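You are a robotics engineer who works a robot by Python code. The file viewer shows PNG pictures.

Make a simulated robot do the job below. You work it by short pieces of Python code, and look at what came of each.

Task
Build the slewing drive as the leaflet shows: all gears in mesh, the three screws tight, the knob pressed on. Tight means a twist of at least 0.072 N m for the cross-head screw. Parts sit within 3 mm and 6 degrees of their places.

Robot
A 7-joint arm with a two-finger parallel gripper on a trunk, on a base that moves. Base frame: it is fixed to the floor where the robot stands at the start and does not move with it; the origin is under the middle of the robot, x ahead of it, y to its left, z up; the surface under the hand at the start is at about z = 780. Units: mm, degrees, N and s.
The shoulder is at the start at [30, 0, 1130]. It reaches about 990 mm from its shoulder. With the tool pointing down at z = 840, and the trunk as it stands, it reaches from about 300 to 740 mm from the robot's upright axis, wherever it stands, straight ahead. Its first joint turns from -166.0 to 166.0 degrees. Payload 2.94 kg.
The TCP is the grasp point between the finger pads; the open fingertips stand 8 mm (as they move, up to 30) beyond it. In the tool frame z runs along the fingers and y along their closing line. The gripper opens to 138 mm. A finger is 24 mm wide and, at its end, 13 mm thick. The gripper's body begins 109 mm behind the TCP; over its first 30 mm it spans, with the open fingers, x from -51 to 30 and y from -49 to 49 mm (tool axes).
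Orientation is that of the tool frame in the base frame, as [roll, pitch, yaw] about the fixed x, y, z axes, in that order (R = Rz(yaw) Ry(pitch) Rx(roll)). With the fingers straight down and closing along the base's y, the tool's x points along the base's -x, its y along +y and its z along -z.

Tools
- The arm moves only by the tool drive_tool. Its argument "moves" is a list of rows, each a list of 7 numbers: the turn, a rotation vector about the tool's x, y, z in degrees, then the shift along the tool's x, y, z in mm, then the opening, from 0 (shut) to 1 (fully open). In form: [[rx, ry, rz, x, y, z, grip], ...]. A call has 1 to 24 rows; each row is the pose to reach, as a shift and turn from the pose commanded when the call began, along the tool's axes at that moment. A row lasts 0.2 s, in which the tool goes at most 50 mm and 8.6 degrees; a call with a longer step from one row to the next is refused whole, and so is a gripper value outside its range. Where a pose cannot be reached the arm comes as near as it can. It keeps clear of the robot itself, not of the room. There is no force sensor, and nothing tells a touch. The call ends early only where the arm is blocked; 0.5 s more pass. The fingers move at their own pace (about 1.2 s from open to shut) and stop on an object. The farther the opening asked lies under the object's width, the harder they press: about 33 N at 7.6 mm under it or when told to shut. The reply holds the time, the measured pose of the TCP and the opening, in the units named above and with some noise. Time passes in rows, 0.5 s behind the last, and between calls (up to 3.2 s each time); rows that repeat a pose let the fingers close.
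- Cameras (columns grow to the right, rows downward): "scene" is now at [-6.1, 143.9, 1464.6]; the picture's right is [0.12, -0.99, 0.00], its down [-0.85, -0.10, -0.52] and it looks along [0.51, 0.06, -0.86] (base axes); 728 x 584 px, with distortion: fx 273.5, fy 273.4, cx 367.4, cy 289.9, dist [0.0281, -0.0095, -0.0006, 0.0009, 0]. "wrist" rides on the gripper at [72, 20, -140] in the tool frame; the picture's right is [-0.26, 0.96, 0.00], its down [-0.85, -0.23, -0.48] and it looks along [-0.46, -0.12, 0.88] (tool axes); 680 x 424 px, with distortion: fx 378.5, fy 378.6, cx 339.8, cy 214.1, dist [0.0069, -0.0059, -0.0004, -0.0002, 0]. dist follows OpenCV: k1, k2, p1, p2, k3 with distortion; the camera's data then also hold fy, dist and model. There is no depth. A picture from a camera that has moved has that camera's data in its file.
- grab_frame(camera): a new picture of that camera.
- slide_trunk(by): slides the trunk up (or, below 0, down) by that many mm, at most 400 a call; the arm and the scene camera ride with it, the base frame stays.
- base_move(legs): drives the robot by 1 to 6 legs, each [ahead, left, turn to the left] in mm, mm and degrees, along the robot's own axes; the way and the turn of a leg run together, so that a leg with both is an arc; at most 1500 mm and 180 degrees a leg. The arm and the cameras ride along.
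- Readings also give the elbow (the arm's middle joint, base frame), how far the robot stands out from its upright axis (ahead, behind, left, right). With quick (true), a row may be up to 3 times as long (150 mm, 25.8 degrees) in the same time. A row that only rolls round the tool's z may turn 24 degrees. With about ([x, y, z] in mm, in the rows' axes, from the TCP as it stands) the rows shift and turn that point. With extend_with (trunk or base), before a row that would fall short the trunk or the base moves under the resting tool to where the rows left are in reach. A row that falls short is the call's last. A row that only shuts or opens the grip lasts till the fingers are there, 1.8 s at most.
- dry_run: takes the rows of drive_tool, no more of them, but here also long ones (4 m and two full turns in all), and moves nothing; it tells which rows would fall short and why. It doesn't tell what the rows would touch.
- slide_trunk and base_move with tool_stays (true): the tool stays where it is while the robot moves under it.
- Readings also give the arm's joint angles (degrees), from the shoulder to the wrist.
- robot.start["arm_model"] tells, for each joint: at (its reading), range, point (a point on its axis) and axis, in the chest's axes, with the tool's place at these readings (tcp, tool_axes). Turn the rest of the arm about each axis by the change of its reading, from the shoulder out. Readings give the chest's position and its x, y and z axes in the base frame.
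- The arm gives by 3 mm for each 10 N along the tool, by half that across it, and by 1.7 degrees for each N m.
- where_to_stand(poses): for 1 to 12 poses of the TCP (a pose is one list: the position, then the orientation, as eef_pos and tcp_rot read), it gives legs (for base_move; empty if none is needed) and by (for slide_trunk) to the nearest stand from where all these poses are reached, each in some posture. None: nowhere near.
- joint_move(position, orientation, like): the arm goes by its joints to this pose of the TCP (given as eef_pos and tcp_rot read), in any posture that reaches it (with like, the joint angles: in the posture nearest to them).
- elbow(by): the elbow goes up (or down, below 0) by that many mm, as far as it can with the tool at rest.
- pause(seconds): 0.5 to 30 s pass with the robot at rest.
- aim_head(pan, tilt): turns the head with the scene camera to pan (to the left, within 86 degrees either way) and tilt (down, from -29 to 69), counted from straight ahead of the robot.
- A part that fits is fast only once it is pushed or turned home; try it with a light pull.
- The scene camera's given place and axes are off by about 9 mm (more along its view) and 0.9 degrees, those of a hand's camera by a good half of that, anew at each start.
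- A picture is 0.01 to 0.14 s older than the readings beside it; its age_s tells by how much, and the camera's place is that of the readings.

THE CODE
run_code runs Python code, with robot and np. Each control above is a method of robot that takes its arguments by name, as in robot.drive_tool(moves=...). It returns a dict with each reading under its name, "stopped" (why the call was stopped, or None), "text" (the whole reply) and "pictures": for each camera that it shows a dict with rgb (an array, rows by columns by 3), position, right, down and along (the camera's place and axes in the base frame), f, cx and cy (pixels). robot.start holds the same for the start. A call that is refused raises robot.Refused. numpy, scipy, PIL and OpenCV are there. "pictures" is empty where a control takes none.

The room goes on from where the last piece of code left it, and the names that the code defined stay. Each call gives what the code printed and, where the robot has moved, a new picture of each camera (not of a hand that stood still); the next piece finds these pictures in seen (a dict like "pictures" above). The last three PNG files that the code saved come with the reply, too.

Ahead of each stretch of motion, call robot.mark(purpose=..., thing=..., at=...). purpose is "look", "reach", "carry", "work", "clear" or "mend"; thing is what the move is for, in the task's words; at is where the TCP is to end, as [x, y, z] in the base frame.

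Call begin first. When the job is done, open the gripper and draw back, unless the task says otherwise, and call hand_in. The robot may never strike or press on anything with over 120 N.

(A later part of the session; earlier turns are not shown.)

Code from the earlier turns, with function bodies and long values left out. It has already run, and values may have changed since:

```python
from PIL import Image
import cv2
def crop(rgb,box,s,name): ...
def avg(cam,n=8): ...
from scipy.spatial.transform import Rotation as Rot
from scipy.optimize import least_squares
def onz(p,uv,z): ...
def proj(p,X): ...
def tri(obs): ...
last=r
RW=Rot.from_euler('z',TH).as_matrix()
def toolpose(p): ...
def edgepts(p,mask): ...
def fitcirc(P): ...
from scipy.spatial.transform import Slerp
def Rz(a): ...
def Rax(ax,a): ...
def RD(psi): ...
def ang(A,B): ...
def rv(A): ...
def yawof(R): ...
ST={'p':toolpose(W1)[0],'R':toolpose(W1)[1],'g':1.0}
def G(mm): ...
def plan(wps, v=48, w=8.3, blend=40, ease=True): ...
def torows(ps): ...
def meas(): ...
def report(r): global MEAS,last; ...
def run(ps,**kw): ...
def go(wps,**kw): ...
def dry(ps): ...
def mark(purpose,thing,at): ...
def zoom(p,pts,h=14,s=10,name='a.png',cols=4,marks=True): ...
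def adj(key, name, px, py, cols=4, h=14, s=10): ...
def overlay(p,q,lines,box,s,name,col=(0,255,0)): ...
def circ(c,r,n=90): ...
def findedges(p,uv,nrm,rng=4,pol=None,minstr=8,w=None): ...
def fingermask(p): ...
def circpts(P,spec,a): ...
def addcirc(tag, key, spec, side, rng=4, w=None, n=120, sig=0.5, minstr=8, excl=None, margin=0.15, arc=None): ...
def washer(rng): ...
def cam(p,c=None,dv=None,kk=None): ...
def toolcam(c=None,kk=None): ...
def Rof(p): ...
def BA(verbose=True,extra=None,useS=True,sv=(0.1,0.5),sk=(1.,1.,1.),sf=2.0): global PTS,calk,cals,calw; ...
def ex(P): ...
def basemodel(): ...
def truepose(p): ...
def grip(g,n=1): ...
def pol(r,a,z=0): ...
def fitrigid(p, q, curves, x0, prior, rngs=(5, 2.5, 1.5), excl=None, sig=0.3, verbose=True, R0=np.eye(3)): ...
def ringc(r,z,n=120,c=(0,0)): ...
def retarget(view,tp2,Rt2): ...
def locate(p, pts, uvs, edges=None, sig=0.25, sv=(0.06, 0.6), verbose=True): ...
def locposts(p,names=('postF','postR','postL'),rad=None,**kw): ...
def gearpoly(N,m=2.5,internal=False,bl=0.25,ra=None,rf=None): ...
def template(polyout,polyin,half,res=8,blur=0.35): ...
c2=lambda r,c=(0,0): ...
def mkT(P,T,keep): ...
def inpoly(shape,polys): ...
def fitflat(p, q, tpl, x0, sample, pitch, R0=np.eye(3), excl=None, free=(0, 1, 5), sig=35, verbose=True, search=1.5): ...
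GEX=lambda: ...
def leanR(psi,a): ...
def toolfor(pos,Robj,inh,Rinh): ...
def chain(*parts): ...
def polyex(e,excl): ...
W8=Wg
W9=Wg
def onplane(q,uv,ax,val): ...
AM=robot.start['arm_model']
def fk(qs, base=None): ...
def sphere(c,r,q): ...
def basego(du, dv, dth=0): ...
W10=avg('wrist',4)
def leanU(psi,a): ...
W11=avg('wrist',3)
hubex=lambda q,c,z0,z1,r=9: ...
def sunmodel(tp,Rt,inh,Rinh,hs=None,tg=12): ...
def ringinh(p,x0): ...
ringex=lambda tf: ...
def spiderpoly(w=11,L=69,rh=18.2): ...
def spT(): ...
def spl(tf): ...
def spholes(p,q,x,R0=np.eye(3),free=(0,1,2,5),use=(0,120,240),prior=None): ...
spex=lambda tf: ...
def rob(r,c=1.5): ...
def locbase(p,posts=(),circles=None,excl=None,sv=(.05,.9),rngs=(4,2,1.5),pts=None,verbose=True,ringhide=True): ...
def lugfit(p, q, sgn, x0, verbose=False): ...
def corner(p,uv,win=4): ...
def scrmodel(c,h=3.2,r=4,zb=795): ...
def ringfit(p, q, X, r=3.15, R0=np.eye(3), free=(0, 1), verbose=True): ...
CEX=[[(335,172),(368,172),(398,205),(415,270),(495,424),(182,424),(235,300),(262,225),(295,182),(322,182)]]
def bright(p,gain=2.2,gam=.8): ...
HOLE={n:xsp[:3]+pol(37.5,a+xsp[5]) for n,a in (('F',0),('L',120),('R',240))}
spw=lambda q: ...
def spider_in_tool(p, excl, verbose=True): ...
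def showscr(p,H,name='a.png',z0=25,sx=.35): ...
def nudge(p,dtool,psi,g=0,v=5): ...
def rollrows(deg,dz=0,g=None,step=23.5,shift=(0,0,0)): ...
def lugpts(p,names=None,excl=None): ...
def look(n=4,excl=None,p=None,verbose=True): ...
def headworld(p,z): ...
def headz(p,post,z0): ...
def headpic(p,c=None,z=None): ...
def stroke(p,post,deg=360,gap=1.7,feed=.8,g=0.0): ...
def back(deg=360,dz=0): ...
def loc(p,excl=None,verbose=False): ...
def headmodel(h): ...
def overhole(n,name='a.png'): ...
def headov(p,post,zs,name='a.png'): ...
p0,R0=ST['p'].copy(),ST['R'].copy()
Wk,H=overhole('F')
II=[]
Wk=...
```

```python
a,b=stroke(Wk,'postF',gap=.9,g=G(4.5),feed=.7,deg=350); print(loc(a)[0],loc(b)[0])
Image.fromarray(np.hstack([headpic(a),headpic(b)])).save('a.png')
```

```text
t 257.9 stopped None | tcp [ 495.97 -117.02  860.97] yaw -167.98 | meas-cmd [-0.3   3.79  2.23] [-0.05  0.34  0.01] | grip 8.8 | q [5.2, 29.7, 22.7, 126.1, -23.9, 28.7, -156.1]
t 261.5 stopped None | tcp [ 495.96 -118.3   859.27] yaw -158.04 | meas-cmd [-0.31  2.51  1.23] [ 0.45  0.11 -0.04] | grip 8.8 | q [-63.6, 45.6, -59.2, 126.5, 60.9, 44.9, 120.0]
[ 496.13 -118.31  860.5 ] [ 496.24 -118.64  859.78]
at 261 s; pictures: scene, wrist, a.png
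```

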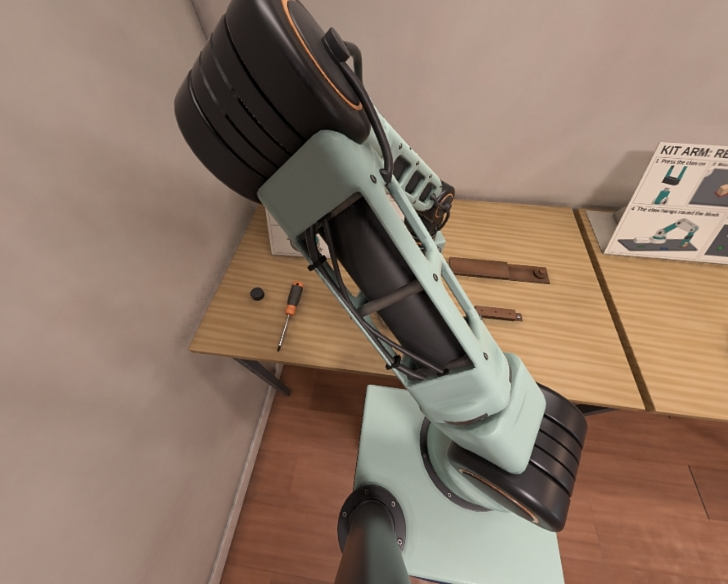

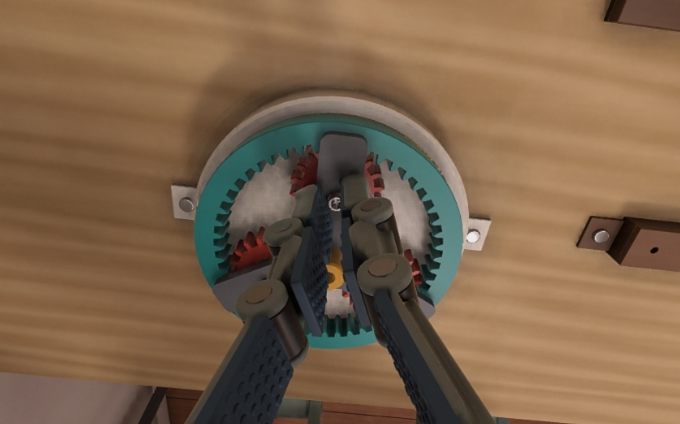

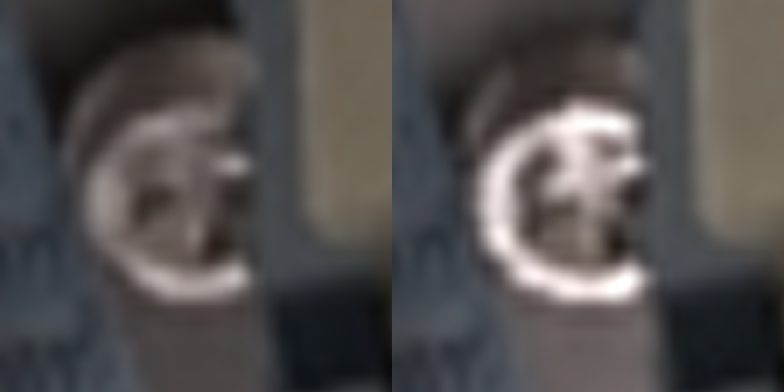

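```python
run(rollrows(45,.1))
c=avg('wrist',8); print(loc(c)[0])
Image.fromarray(np.hstack([headpic(a),headpic(b),headpic(c)])).save('a.png')
```

```text
t 262.4 stopped None | tcp [ 496.02 -119.23  858.7 ] yaw 156.82 | meas-cmd [-0.25  1.58  0.76] [ 0.45  0.21 -0.18] | grip 9.4 | q [-67.9, 51.6, -65.8, 126.3, 66.7, 51.4, 161.3]
[ 496.15 -118.62  859.56]
at 262 s; pictures: scene, wrist, a.png
```

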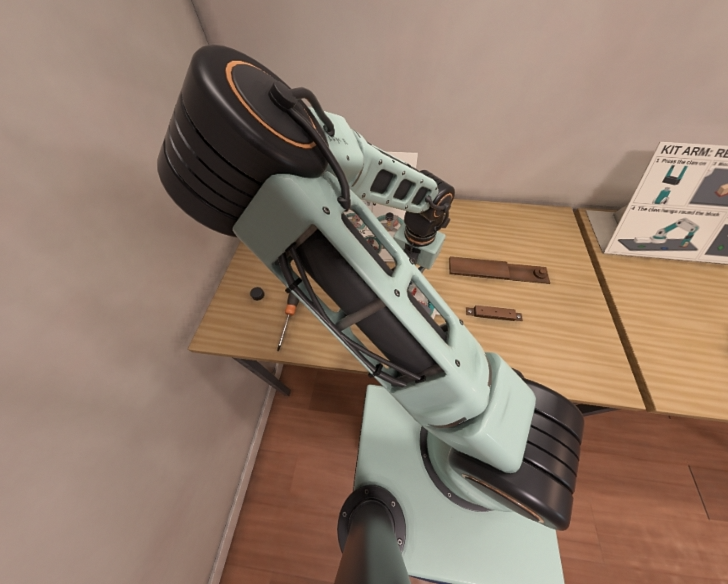

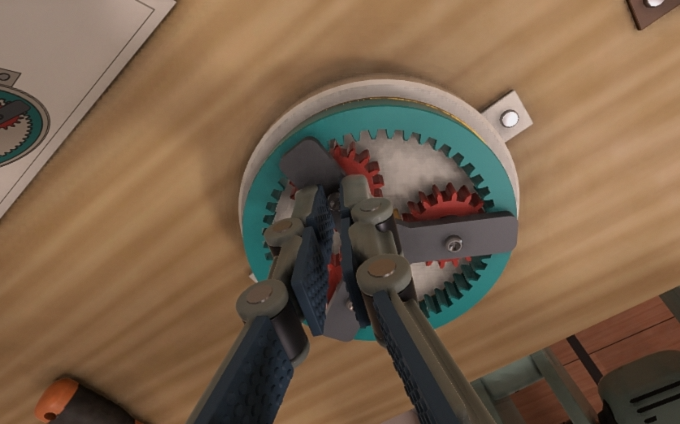

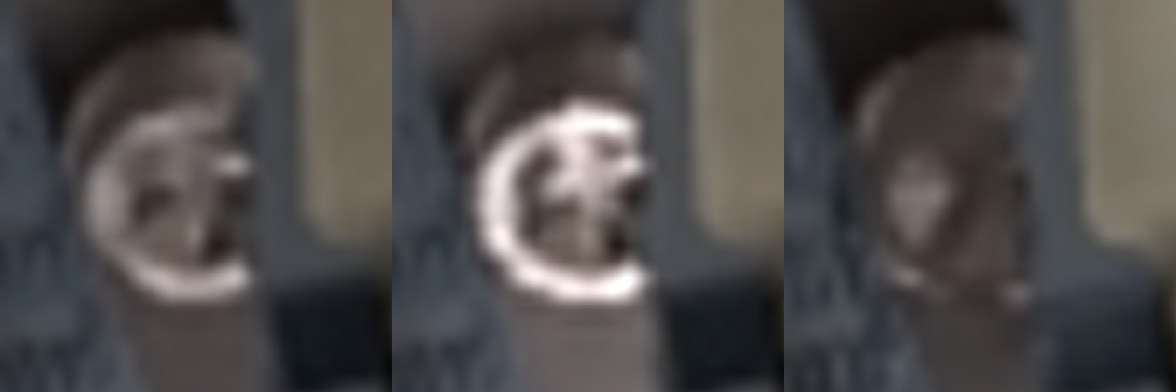

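```python
print(robot.start['arm_model'])
for n in ('W8','W9','W10','W11'):
    p=globals()[n]; print(n,toolpose(p)[0],yawof(toolpose(p)[1]),proj(cam(p),[[495,200,795],[295,200,785],[445,312,790]]))
Image.fromarray(np.vstack([np.hstack([W8['rgb'],W9['rgb']]),np.hstack([W10['rgb'],W11['rgb']])])).save('a.png')
```

```text
{'at': [-10.78, 3.95, -10.07, 104.96, 0.73, 71.15, 0.5], 'range': [[-164.0, 164.0], [-84.0, 118.0], [-147.0, 147.0], [2.0, 147.0], [-164.0, 164.0], [-115.0, 115.0], [-172.0, 172.0]], 'point': [[30.0, 0.0, -140.0], [30.0, 0.0, 0.0], [37.3, 1.4, 107.7], [88.5, 5.0, 356.8], [205.5, 6.5, 353.0], [430.8, 8.5, 276.1], [430.8, 8.5, 206.1]], 'axis': [[0.0, 0.0, -1.0], [-0.1871, 0.9823, 0.0], [0.0677, 0.0129, 0.9976], [-0.0128, 0.9998, -0.012], [0.9463, 0.0082, -0.3231], [-0.0087, 1.0, 0.0001], [0.0, 0.0001, -1.0]], 'slides': [False, False, False, False, False, False, False], 'tcp': [430.8, 8.5, 4.1], 'tool_axes': [[-1.0, 0.0001, 0.0], [0.0001, 1.0, 0.0001], [0.0, 0.0001, -1.0]]}
W8 [310.84 322.3  866.7 ] 74.91338953549058 [[-42.99 149.55]
 [234.65 -63.07]
 [159.39 249.16]]
W9 [313.09 323.68 811.22] 81.08131128006109 [[-182.6   132.99]
 [ 228.89 -121.06]
 [  98.96  281.34]]
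W10 [510.33 203.69 939.26] 108.24782609655641 [[359.77 130.04]
 [614.73 139.25]
 [405.62 253.06]]
W11 [847.26 170.7  939.07] 90.04849628932492 [[ 867.9    39.5 ]
 [1074.73   -9.77]
 [ 881.52  171.24]]
at 262 s; pictures: a.png
```

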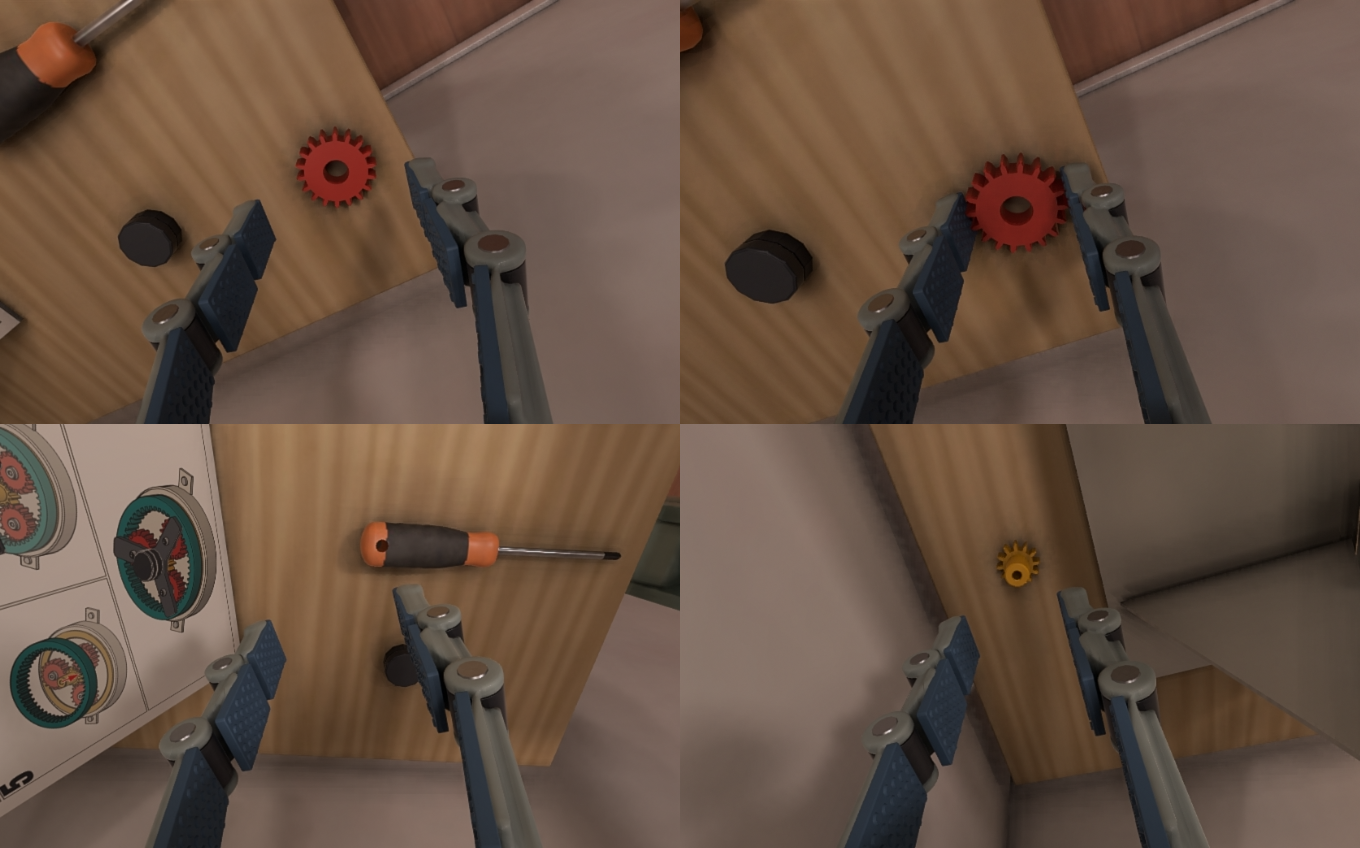

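```python
crop(bright(W10)['rgb'],(345,85,635,165),5,'a.png')
crop(bright(W8)['rgb'],(0,0,160,150),5,'b.png')
crop(bright(c)['rgb'],(0,360,180,424),6,'c.png')
Wsd=c
print(RW.T@np.array(last['chest position']))
```

```text
[  95.81 -213.01 1129.9 ]
at 262 s; pictures: a.png, b.png, c.png
```

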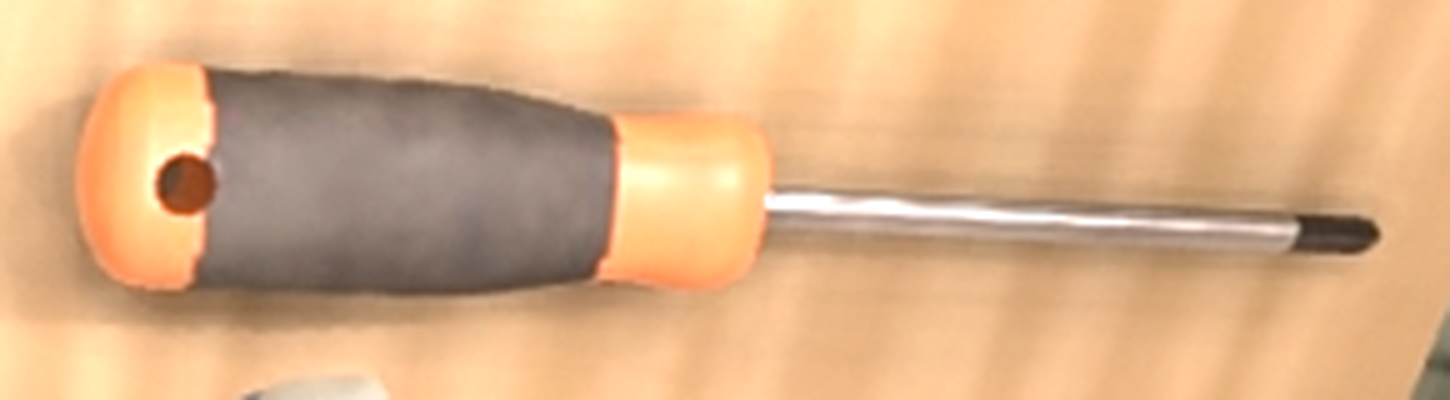

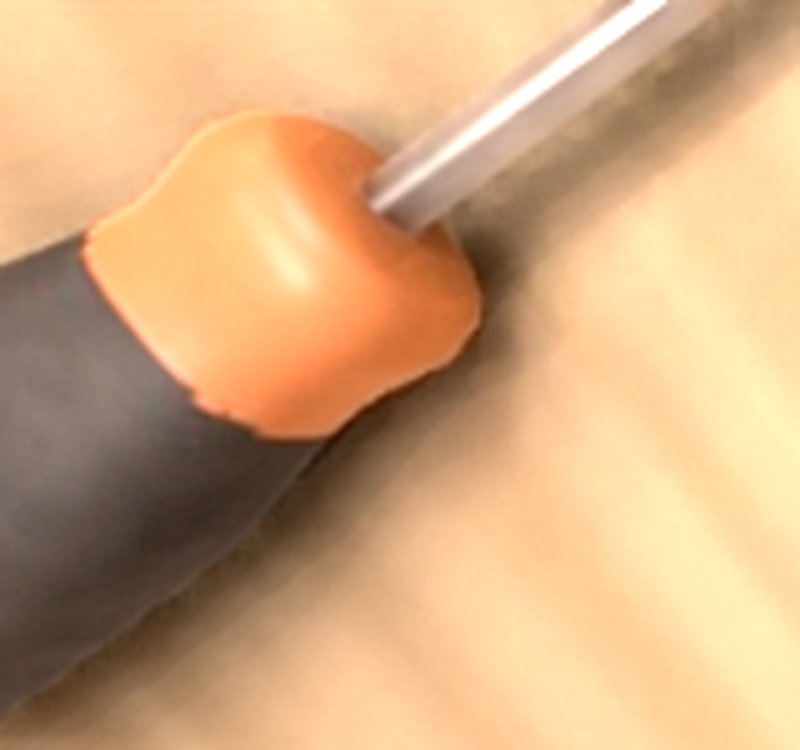

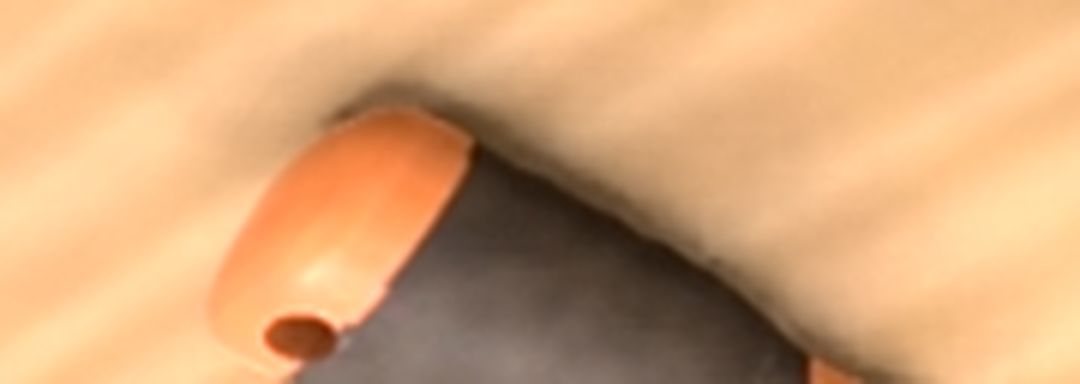

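```python
q10,q8,qc=cam(W10),cam(W8),cam(Wsd)
Hh,e=tri([(q10,(381.7,121.3)),(qc,(49.5,415.8))]); print('hole top',Hh,e)
Cc,e=tri([(q10,(497.7,125.9)),(q8,(78.5,42.1))]); print('collar',Cc,e)
for z in (790,793,796): print(z,'tip',onz(q10,(620.9,131.5),z),'black start',onz(q10,(604,131.3),z),'end',onz(q10,(360,120.3),z))
# widths
for x,y0,y1 in ((160,62,291),(300,72,291),(450,82,294),(530,97,287),(610,117,280),(700,113,290),(1000,198,240)):
    A=onz(q10,(345+x/5-.5,85+y0/5-.5),794); B=onz(q10,(345+x/5-.5,85+y1/5-.5),794); print(x,(A+B)/2,np.linalg.norm(A-B))
print('cam',q10['position'])
K,e=tri([(q8,(150.5,243.5)),(cam(W9),(85,274.5))]); print('knob',K,e)
crop(bright(W8)['rgb'],(110,195,200,280),8,'a.png'); crop(bright(W9)['rgb'],(35,220,145,315),8,'b.png')
```

```text
hole top [481.02 189.14 808.86] [0.4, 0.37]
collar [391.21 194.07 790.16] [1.92, 2.97]
790 tip [296.4  192.48 790.  ] black start [309.19 192.98 790.  ] end [495.1  193.94 790.  ]
793 tip [298.64 191.74 793.  ] black start [311.3  192.23 793.  ] end [495.26 193.18 793.  ]
796 tip [300.89 191.   796.  ] black start [313.41 191.48 796.  ] end [495.42 192.42 796.  ]
160 [483.02 192.42 794.  ] 34.19011114331737
300 [462.11 192.07 794.  ] 32.81753842241954
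450 [439.67 191.88 794.  ] 31.95476621577986
530 [427.69 191.79 794.  ] 28.74800820589149
610 [415.62 192.07 794.  ] 24.796930735708305
700 [402.14 191.89 794.  ] 27.050846691289895
1000 [356.96 191.99 794.  ] 6.558581175470177
cam [ 510.54  121.56 1076.26]
knob [443.49 304.23 794.43] [0.64, 0.85]
at 262 s; pictures: a.png, b.png
```

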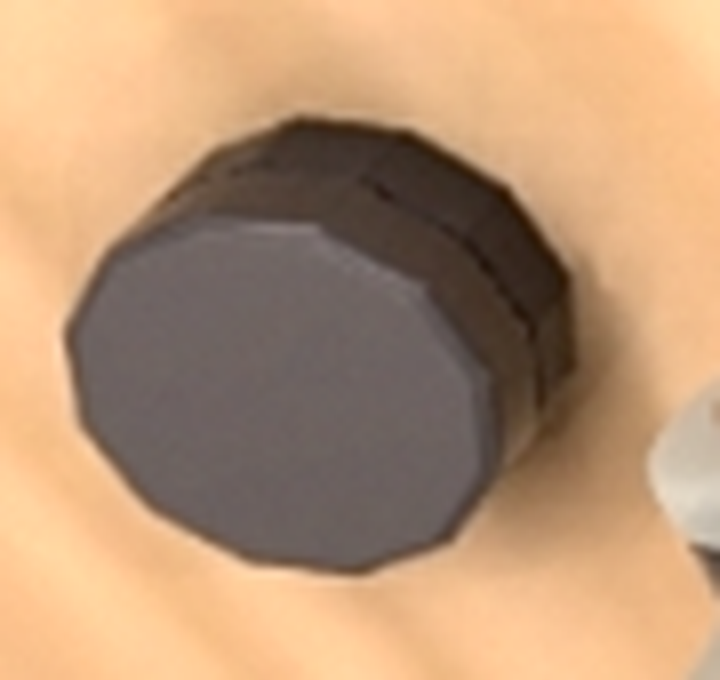

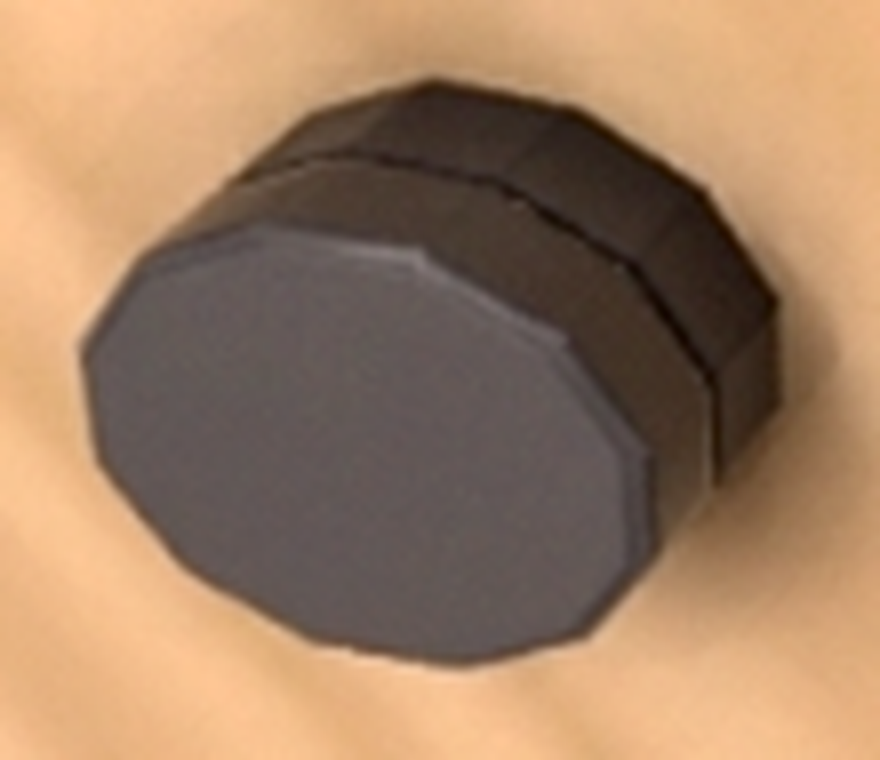

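```python
RNG=np.array(AM['range'])
def ik(p,R,q0,w=np.array([1,1,1,1,.6,.6,.4]),reg=.02):
    q0=np.clip(np.array(q0,float),RNG[:,0]+.01,RNG[:,1]-.01)
    def f(q):
        P,t,Rt,_=fk(q); return np.r_[(t-p),rv(Rt@R.T)*4,reg*w*(q-q0)]
    s=least_squares(f,q0,bounds=(RNG[:,0],RNG[:,1])); r=f(s.x); return s.x,np.linalg.norm(r[:6])
AL=60.
def RP(al=AL):
    a=np.radians(al); return np.array([[np.sin(a),0,-np.cos(a)],[0,-1,0],[-np.cos(a),0,-np.sin(a)]]).T
def RWk(phi,al=AL):
    a=np.radians(al); return Rz(phi)@np.array([[np.cos(a),0,np.sin(a)],[0,-1,0],[np.sin(a),0,-np.cos(a)]]).T
dT=np.array([-np.sin(np.radians(AL)),0,np.cos(np.radians(AL))])
gT=np.array([0,0,20.5]); tipT=gT+157*dT
Pp=np.array([455,192,793.5])-RP()@gT; print('pick',Pp,'tip in tool',tipT,proj(toolcam(),tipT))
qp,e=ik(Pp,RP(),[-40,35,0,100,0,70,-110]); print('pick q',qp.round(),e)
for n in ('postR','postL','postF'):
    S_=np.r_[PTS[n][:2],832]
    for seq,q0 in (((-40,-60,-80,-100,-120,-140,-160),[-50,20,-20,130,80,70,-100]),((170,150,130,110,90,70,50),[10,20,0,110,-20,90,0])):
        q=q0
        for phi in seq:
            R=RWk(phi); q,e=ik(S_-R@tipT,R,q); print(n,phi,q.round(),'%.1f'%e,'elbow',fk(q)[0][3].round())
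```

```text
pick [465.25 192.   811.25] tip in tool [-135.97    0.     99.  ] [383.3  308.26]
pick q [ -38.   65.    5.   67.   15.   72. -147.] 0.0101517246007041
postR -40 [-71.  18.  -9. 147. -68.  62. -19.] 8.0 elbow [ 179.  -81. 1463.]
postR -60 [-67.  24. -11. 134. -52.  68. -24.] 0.0 elbow [ 202.  -54. 1446.]
postR -80 [-61.  31. -14. 120. -39.  76. -28.] 0.0 elbow [ 236.  -30. 1421.]
postR -100 [-55.  38. -17. 108. -27.  85. -29.] 0.0 elbow [ 277.  -18. 1394.]
postR -120 [-48.  44. -20.  97. -16.  94. -28.] 0.0 elbow [ 319.  -21. 1368.]
postR -140 [-40.  48. -23.  89.  -5. 102. -24.] 0.0 elbow [ 357.  -39. 1346.]
postR -160 [-32.  51. -26.  84.   6. 108. -18.] 0.0 elbow [ 387.  -68. 1333.]
postR 170 [  2.  47.   7.  87.   8. 105.  12.] 0.0 elbow [ 412. -223. 1350.]
postR 150 [  9.  44.   3.  93.  19. 100.  17.] 0.0 elbow [ 396. -255. 1367.]
postR 130 [ 15.  39.  -1. 103.  30.  93.  20.] 0.0 elbow [ 369. -278. 1389.]
postR 110 [ 19.  33.  -5. 115.  41.  85.  21.] 0.0 elbow [ 336. -291. 1414.]
postR 90 [ 23.  26.  -9. 129.  52.  77.  20.] 0.0 elbow [ 298. -294. 1437.]
postR 70 [ 26.  19. -12. 143.  66.  70.  16.] 0.0 elbow [ 258. -287. 1458.]
postR 50 [ 23.  18. -18. 147.  74.  69.  20.] 43.1 elbow [ 254. -280. 1461.]
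postL -40 [-75.  22.  -8. 139. -62.  65. -22.] 0.0 elbow [ 172.  -56. 1452.]
postL -60 [-71.  29. -10. 124. -46.  73. -27.] 0.0 elbow [ 199.  -23. 1429.]
postL -80 [-65.  36. -13. 110. -34.  82. -29.] 0.0 elbow [ 234.    0. 1401.]
postL -100 [-59.  43. -16.  97. -22.  92. -29.] 0.0 elbow [ 275.   10. 1372.]
postL -120 [-51.  48. -19.  87. -11. 101. -26.] 0.0 elbow [ 317.    5. 1346.]
postL -140 [-44.  52. -22.  81.  -0. 108. -20.] 0.0 elbow [ 354.  -15. 1328.]
postL -160 [-36.  53. -24.  79.  11. 112. -12.] 0.0 elbow [ 382.  -43. 1320.]
postL 170 [ -2.  48.  10.  85.  13. 104.  19.] 0.0 elbow [ 416. -197. 1345.]
postL 150 [ 4. 43.  6. 94. 24. 97. 23.] 0.0 elbow [ 397. -230. 1369.]
postL 130 [ 10.  37.   2. 106.  35.  88.  25.] 0.0 elbow [ 368. -254. 1396.]
postL 110 [ 14.  31.  -1. 120.  46.  80.  24.] 0.0 elbow [ 332. -267. 1422.]
postL 90 [ 18.  24.  -4. 134.  60.  71.  21.] 0.0 elbow [ 292. -269. 1446.]
postL 70 [ 18.  18.  -8. 147.  75.  65.  18.] 9.2 elbow [ 258. -262. 1463.]
postL 50 [ 11.  16. -15. 147.  81.  64.  27.] 65.9 elbow [ 254. -247. 1466.]
postF -40 [-68.  22. -14. 139. -72.  59. -24.] 0.0 elbow [ 194.  -64. 1452.]
postF -60 [-65.  30. -14. 123. -52.  68. -31.] 0.0 elbow [ 222.  -30. 1427.]
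postF -80 [-59.  38. -16. 108. -38.  79. -34.] 0.0 elbow [ 260.   -7. 1395.]
postF -100 [-53.  45. -18.  93. -26.  90. -35.] 0.0 elbow [ 303.    1. 1361.]
postF -120 [-45.  52. -20.  80. -15. 102. -32.] 0.0 elbow [ 348.   -7. 1327.]
postF -140 [-37.  57. -22.  70.  -4. 112. -25.] 0.0 elbow [ 389.  -31. 1299.]
postF -160 [-21.  56.  -7.  68.   0. 115.  -7.] 6.7 elbow [ 425. -105. 1302.]
postF 170 [ -0.  55.   8.  70.  10. 113.  17.] 0.0 elbow [ 442. -207. 1306.]
postF 150 [  6.  51.   5.  79.  22. 105.  24.] 0.0 elbow [ 424. -243. 1332.]
postF 130 [12. 44.  2. 92. 33. 95. 27.] 0.0 elbow [ 396. -269. 1364.]
postF 110 [ 16.  37.  -1. 107.  44.  85.  28.] 0.0 elbow [ 360. -282. 1397.]
postF 90 [ 19.  29.  -4. 122.  57.  75.  26.] 0.0 elbow [ 320. -284. 1427.]
postF 70 [ 21.  22.  -6. 138.  74.  66.  22.] 0.0 elbow [ 279. -276. 1452.]
postF 50 [ 17.  17.  -9. 147.  89.  61.  22.] 24.1 elbow [ 255. -260. 1464.]
at 262 s; pictures: none, as the robot has not moved
```

```python
mark('clear','screw 3',[490,-110,885])
p0,R0=ST['p'].copy(),ST['R'].copy()
ps=chain(('hold',1,G(16)),([(p0+[0,0,16],RD(162),G(24),9),([478,-108,886],RD(205),G(55),14)],dict(w=14)))
run(ps,quick=True)
V1=avg('wrist',16); print(loc(V1,excl=GEX()) if False else toolpose(V1))
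print(CEX)
```

```text
t 264.7 stopped None | tcp [ 476.98 -104.56  886.67] yaw -154.73 | meas-cmd [-1.02  3.44  0.67] [0.11 0.07 0.27] | grip 55.1 | q [-70.5, 41.1, -63.7, 128.9, 55.7, 45.7, 122.7]
(array([ 476.98, -104.56,  886.67]), array([[ 0.9 ,  0.43, -0.  ],
       [ 0.43, -0.9 ,  0.  ],
       [-0.  , -0.  , -1.  ]]))
[[(335, 172), (368, 172), (398, 205), (415, 270), (495, 424), (182, 424), (235, 300), (262, 225), (295, 182), (322, 182)]]
at 265 s; pictures: scene, wrist
```

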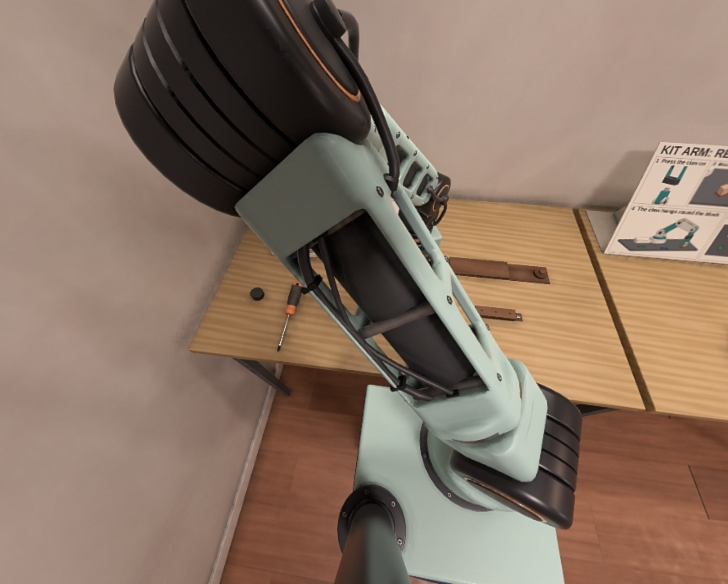

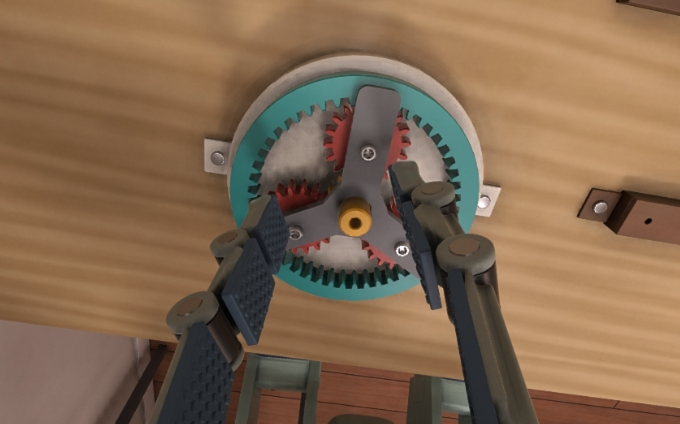

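```python
print(loc(V1,excl=GEX()))
def topv(p,post,z=833.8,half=6,res=32,gain=None):
    q=cam(p); n=int(2*half*res); c=PTS[post][:2]
    xs=c[0]+half-(np.arange(n)+.5)/res; ys=c[1]+half-(np.arange(n)+.5)/res
    X,Y=np.meshgrid(xs,ys,indexing='ij'); uv=proj(q,np.c_[X.ravel(),Y.ravel(),np.full(X.size,z)]).reshape(n,n,2).astype(np.float32)
    im=cv2.remap(p['f32'],uv[...,0],uv[...,1],cv2.INTER_LANCZOS4); m=im[n//5:-n//5,n//5:-n//5]
    lo,hi=np.percentile(m,.5),np.percentile(m,97); return (np.clip((im-lo)/(hi-lo),0,1)**.8*255).astype(np.uint8)
Image.fromarray(np.vstack([np.hstack([topv(p,n) for n in ('postL','postF','postR')]) for p in (V1,Wsd)])).save('a.png')
for n in ('postL','postF','postR'): headz(V1,n,833.8)
```

```text
(array([ 477.6 , -105.1 ,  887.23]), array([[ 0.9 ,  0.43, -0.  ],
       [ 0.43, -0.9 ,  0.  ],
       [-0.  , -0.  , -1.  ]]))
head z 833.60 side [-0.01 -0.11] in tool [-25.89 -33.14  53.71]
head z 833.64 side [-0.04  0.11] in tool [11.2  20.05 53.55]
head z 833.57 side [-0.02  0.04] in tool [-53.46  25.53  53.63]
at 265 s; pictures: a.png
```

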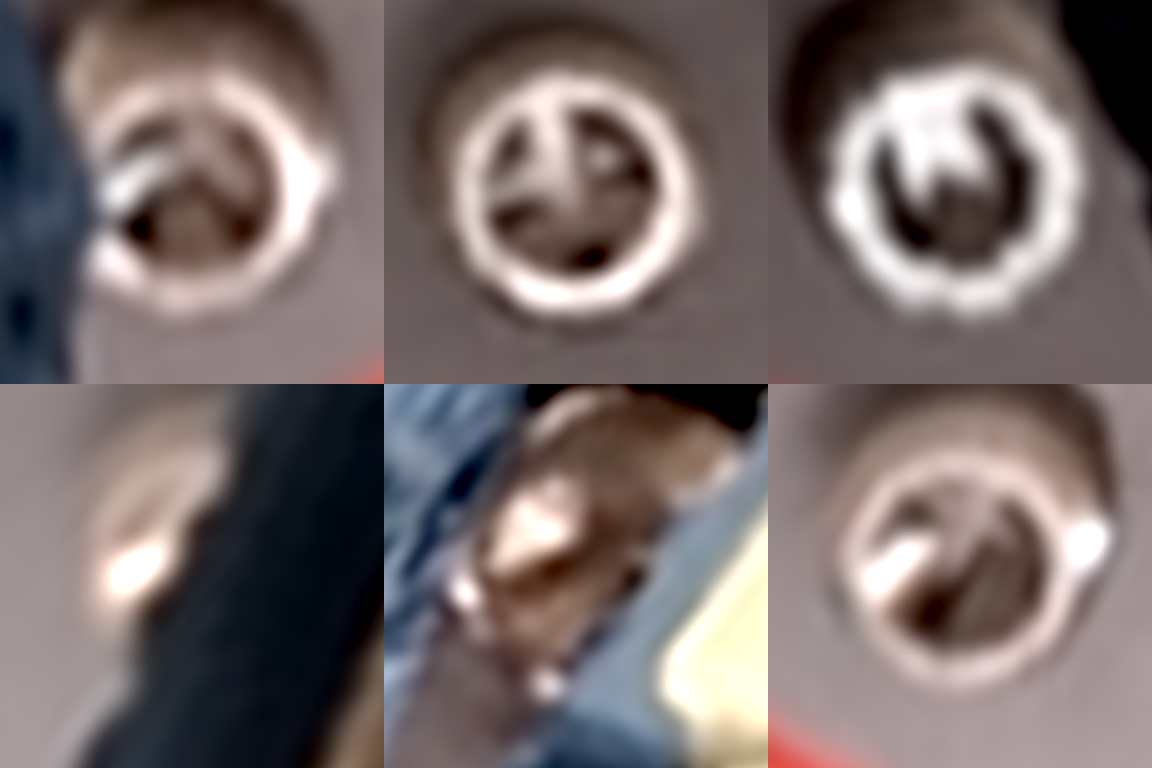

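```python
mark('reach','screwdriver',Pp)
ps=plan([([472,-96,888],RD(290),G(55)),([466,-84,888],RD(370),G(55)),([462,-70,886],RD(450),G(55))],w=21)
print(len(ps)); run(ps,quick=True)
V2=avg('wrist',16); print(loc(V2,excl=GEX()))
Image.fromarray(np.vstack([np.hstack([topv(p,n,833.6) for n in ('postL','postF','postR')]) for p in (V1,V2)])).save('a.png')
```

```text
13
t 267.8 stopped None | tcp [460.1  -67.92 887.61] yaw 90.26 | meas-cmd [-1.9   2.08  1.61] [0.38 0.49 0.26] | grip 55.1 | q [-29.6, 22.1, -7.1, 128.9, 6.4, 29.5, -73.0]
(array([462.06, -67.98, 888.02]), array([[ 0.  , -1.  , -0.01],
       [-1.  , -0.  ,  0.01],
       [-0.01,  0.01, -1.  ]]))
at 268 s; pictures: scene, wrist, a.png
```

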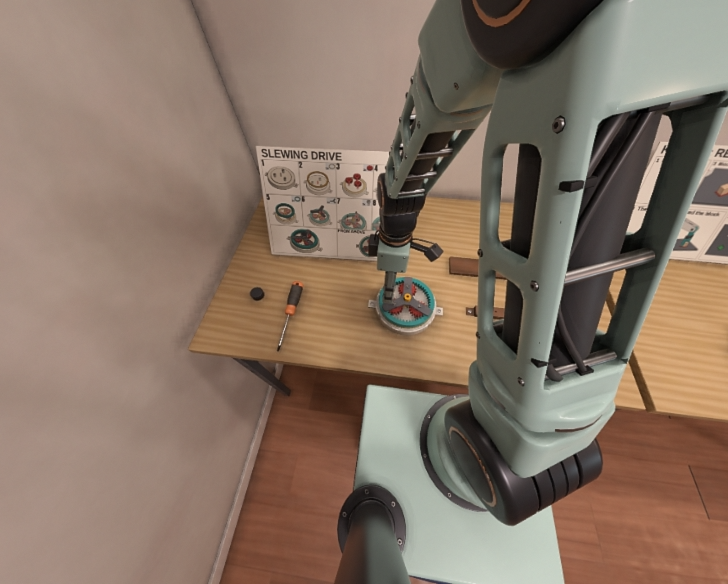

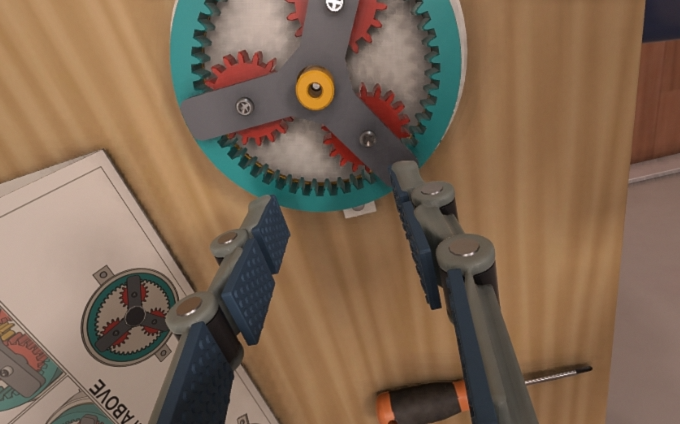

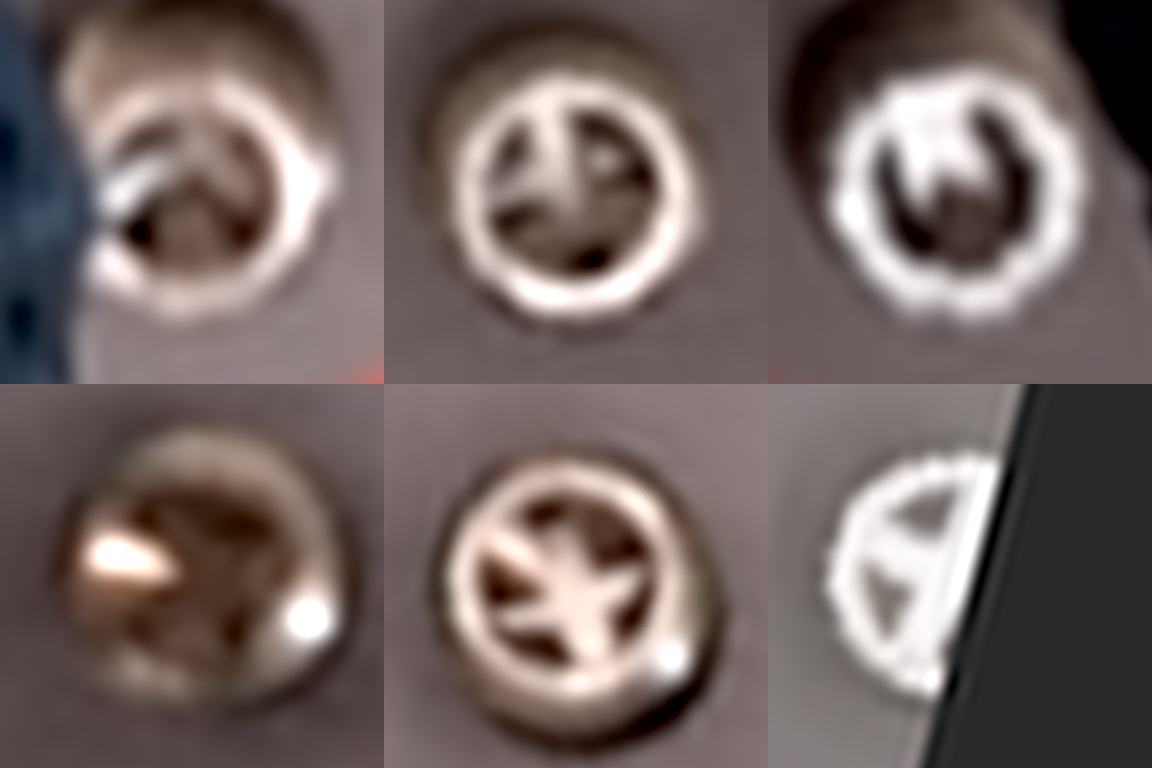

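```python
V2b=avg('wrist',48); V2b['key']=V2['key']
def topv2(p,post,z=833.6,half=6,res=40,lo=2,hi=85):
    q=cam(p); n=int(2*half*res); c=PTS[post][:2]
    xs=c[0]+half-(np.arange(n)+.5)/res; ys=c[1]+half-(np.arange(n)+.5)/res
    X,Y=np.meshgrid(xs,ys,indexing='ij'); uv=proj(q,np.c_[X.ravel(),Y.ravel(),np.full(X.size,z)]).reshape(n,n,2).astype(np.float32)
    im=cv2.remap(p['f32'],uv[...,0],uv[...,1],cv2.INTER_CUBIC); m=np.hypot(X-c[0],Y-c[1])<2.6
    out=[]
    for ch in (im.mean(2),im[...,2]/im[...,0]):
        a,b=np.percentile(ch[m],lo),np.percentile(ch[m],hi); g=(np.clip((ch-a)/(b-a),0,1)*255).astype(np.uint8); g=np.dstack([g]*3).copy()
        cv2.circle(g,(n//2,n//2),int(2.7*res),(0,255,0),1); out.append(g)
    return np.vstack(out)
Image.fromarray(np.hstack([topv2(V2b,'postL'),topv2(V1,'postL'),topv2(V2b,'postF',hi=98)])).save('a.png')
```

```text
at 268 s; pictures: a.png
```

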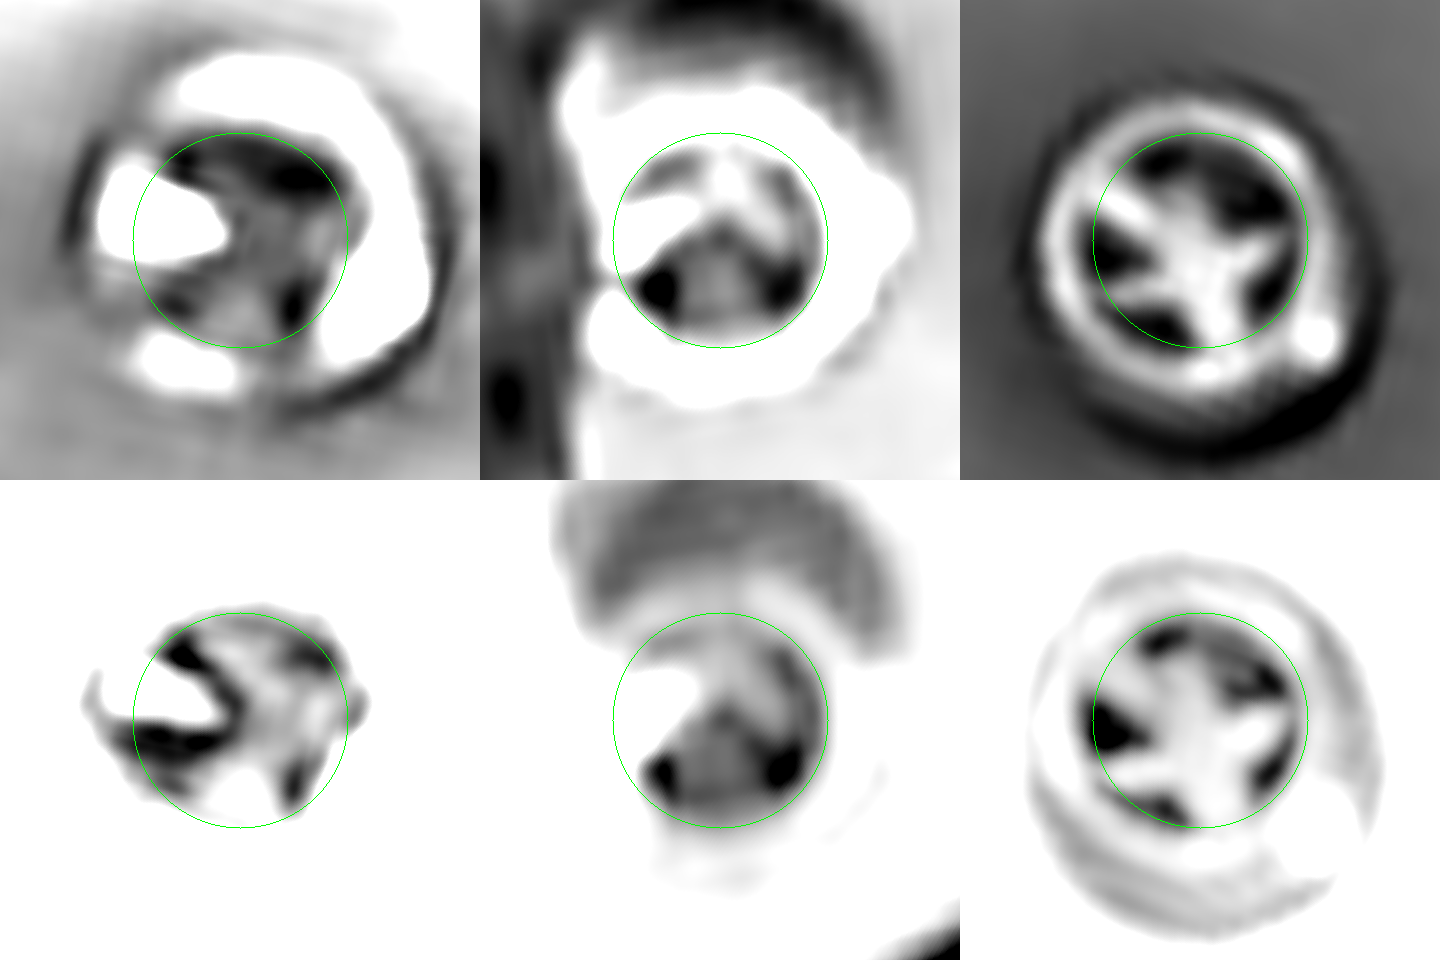

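```python
TH={'postL':44.,'postF':16.,'postR':66.}
off=np.array([-1,2.3,1.2])
pre=Pp-48*RP()[:,2]-off
Rm=Slerp([0,1],Rot.from_matrix([RD(90),RP()]))
ps=plan([([478,70,895],Rm(.55).as_matrix(),G(55)),([498,185,872],Rm(.97).as_matrix(),G(55),35),(pre,RP(),G(55),14)],v=45,w=12)
print(len(ps)); dry(ps)
for p_,R_,g_ in ps:
    cpos=p_+R_@np.array([72,20,-140]); print(p_.round(),cpos.round(),'%.0f'%((601.4+.57*(cpos[2]-783)-cpos[0])*.869))
```

```text
11
every row is in reach
[464. -52. 887.] [ 456. -130. 1025.] 246
[467. -22. 889.] [ 481. -106. 1023.] 224
[471.   8. 891.] [ 506.  -78. 1020.] 200
[474.  38. 893.] [ 531.  -46. 1015.] 177
[478.  67. 893.] [ 555.  -10. 1008.] 152
[483.  99. 889.] [578.  31. 997.] 127
[488. 130. 883.] [599.  75. 983.] 102
[494. 161. 877.] [617. 122. 970.] 79
[496. 185. 868.] [627. 161. 955.] 63
[492. 189. 856.] [624. 167. 942.] 59
[490. 190. 852.] [623. 170. 937.] 58
at 268 s; pictures: scene, wrist
```

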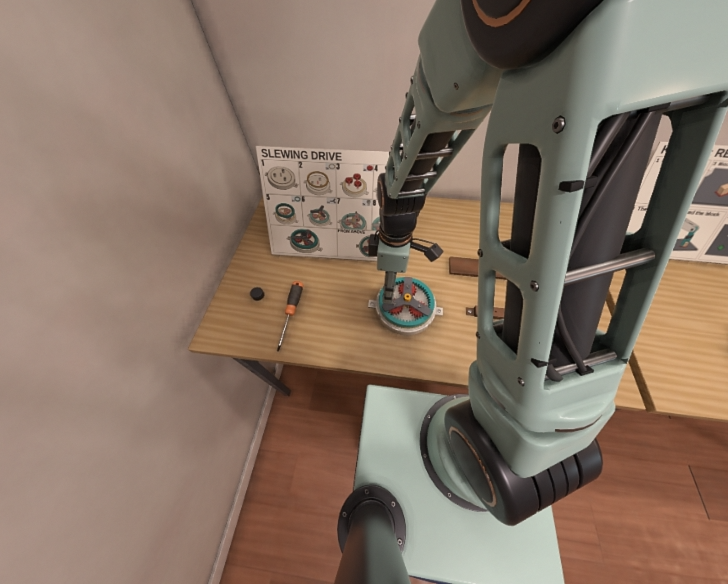

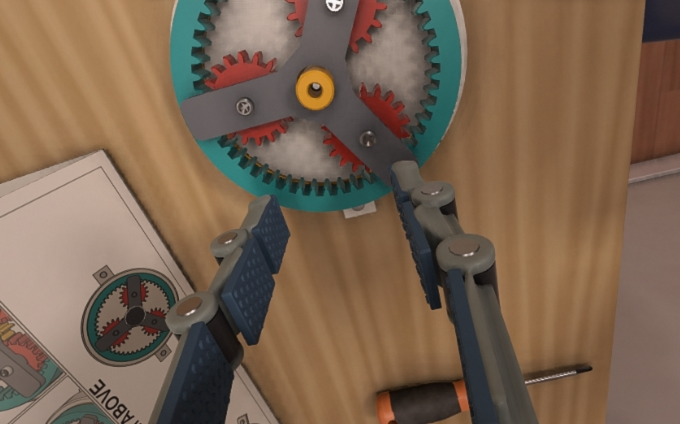

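```python
run(ps,quick=True)
V3=avg('wrist',16); q3=cam(V3); tp3,R3=toolpose(V3)
overlay(bright(V3,1.4,.9),q3,[np.array([[495,192,793.5],[298,192,793.5]]),[481,189.1,808.9],[391,192,793.5]],(240,120,480,340),5,'a.png');
```

```text
t 270.5 stopped None | tcp [490.52 193.01 854.19] yaw 179.85 | meas-cmd [0.27 3.31 2.57] [ 0.32  0.1  -0.15] | grip 55.1 | q [-27.7, 65.1, 23.0, 61.9, -0.9, 78.1, -137.7]
at 270 s; pictures: scene, wrist, a.png
```

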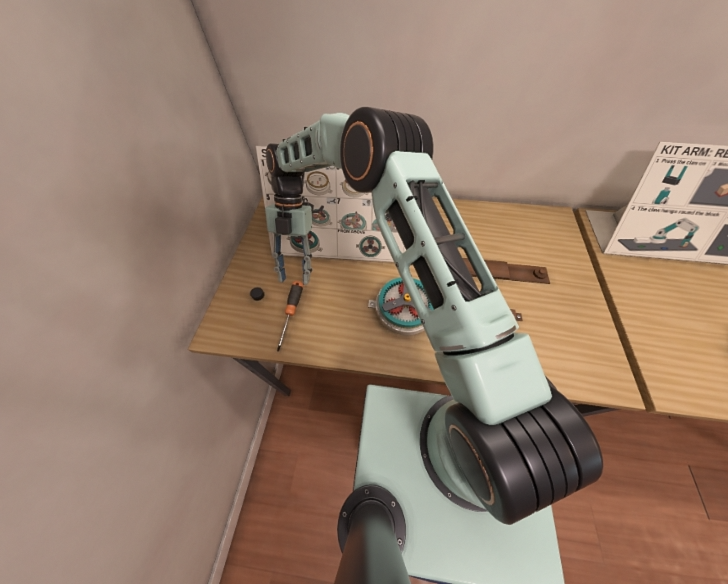

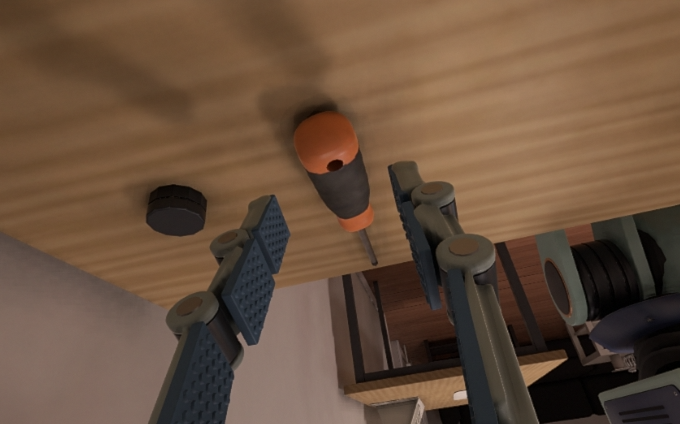

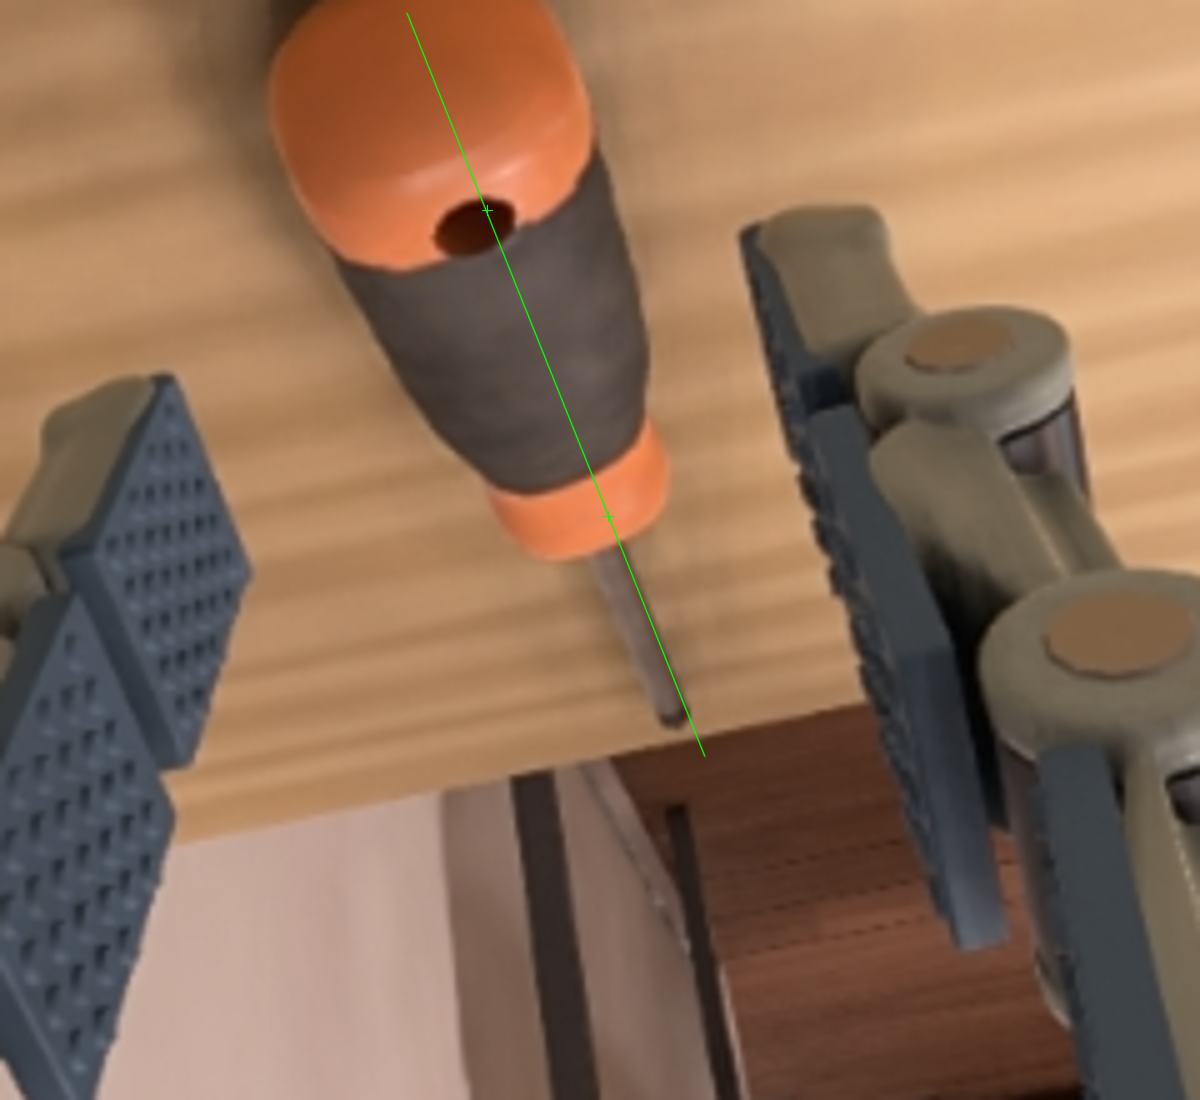

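```python
crop(bright(V2b)['rgb'],(500,350,610,400),12,'a.png')
crop(bright(W10)['rgb'],(585,118,630,145),24,'b.png')
crop(bright(V3)['rgb'],(345,215,395,275),16,'c.png')
```

```text
at 270 s; pictures: a.png, b.png, c.png
```

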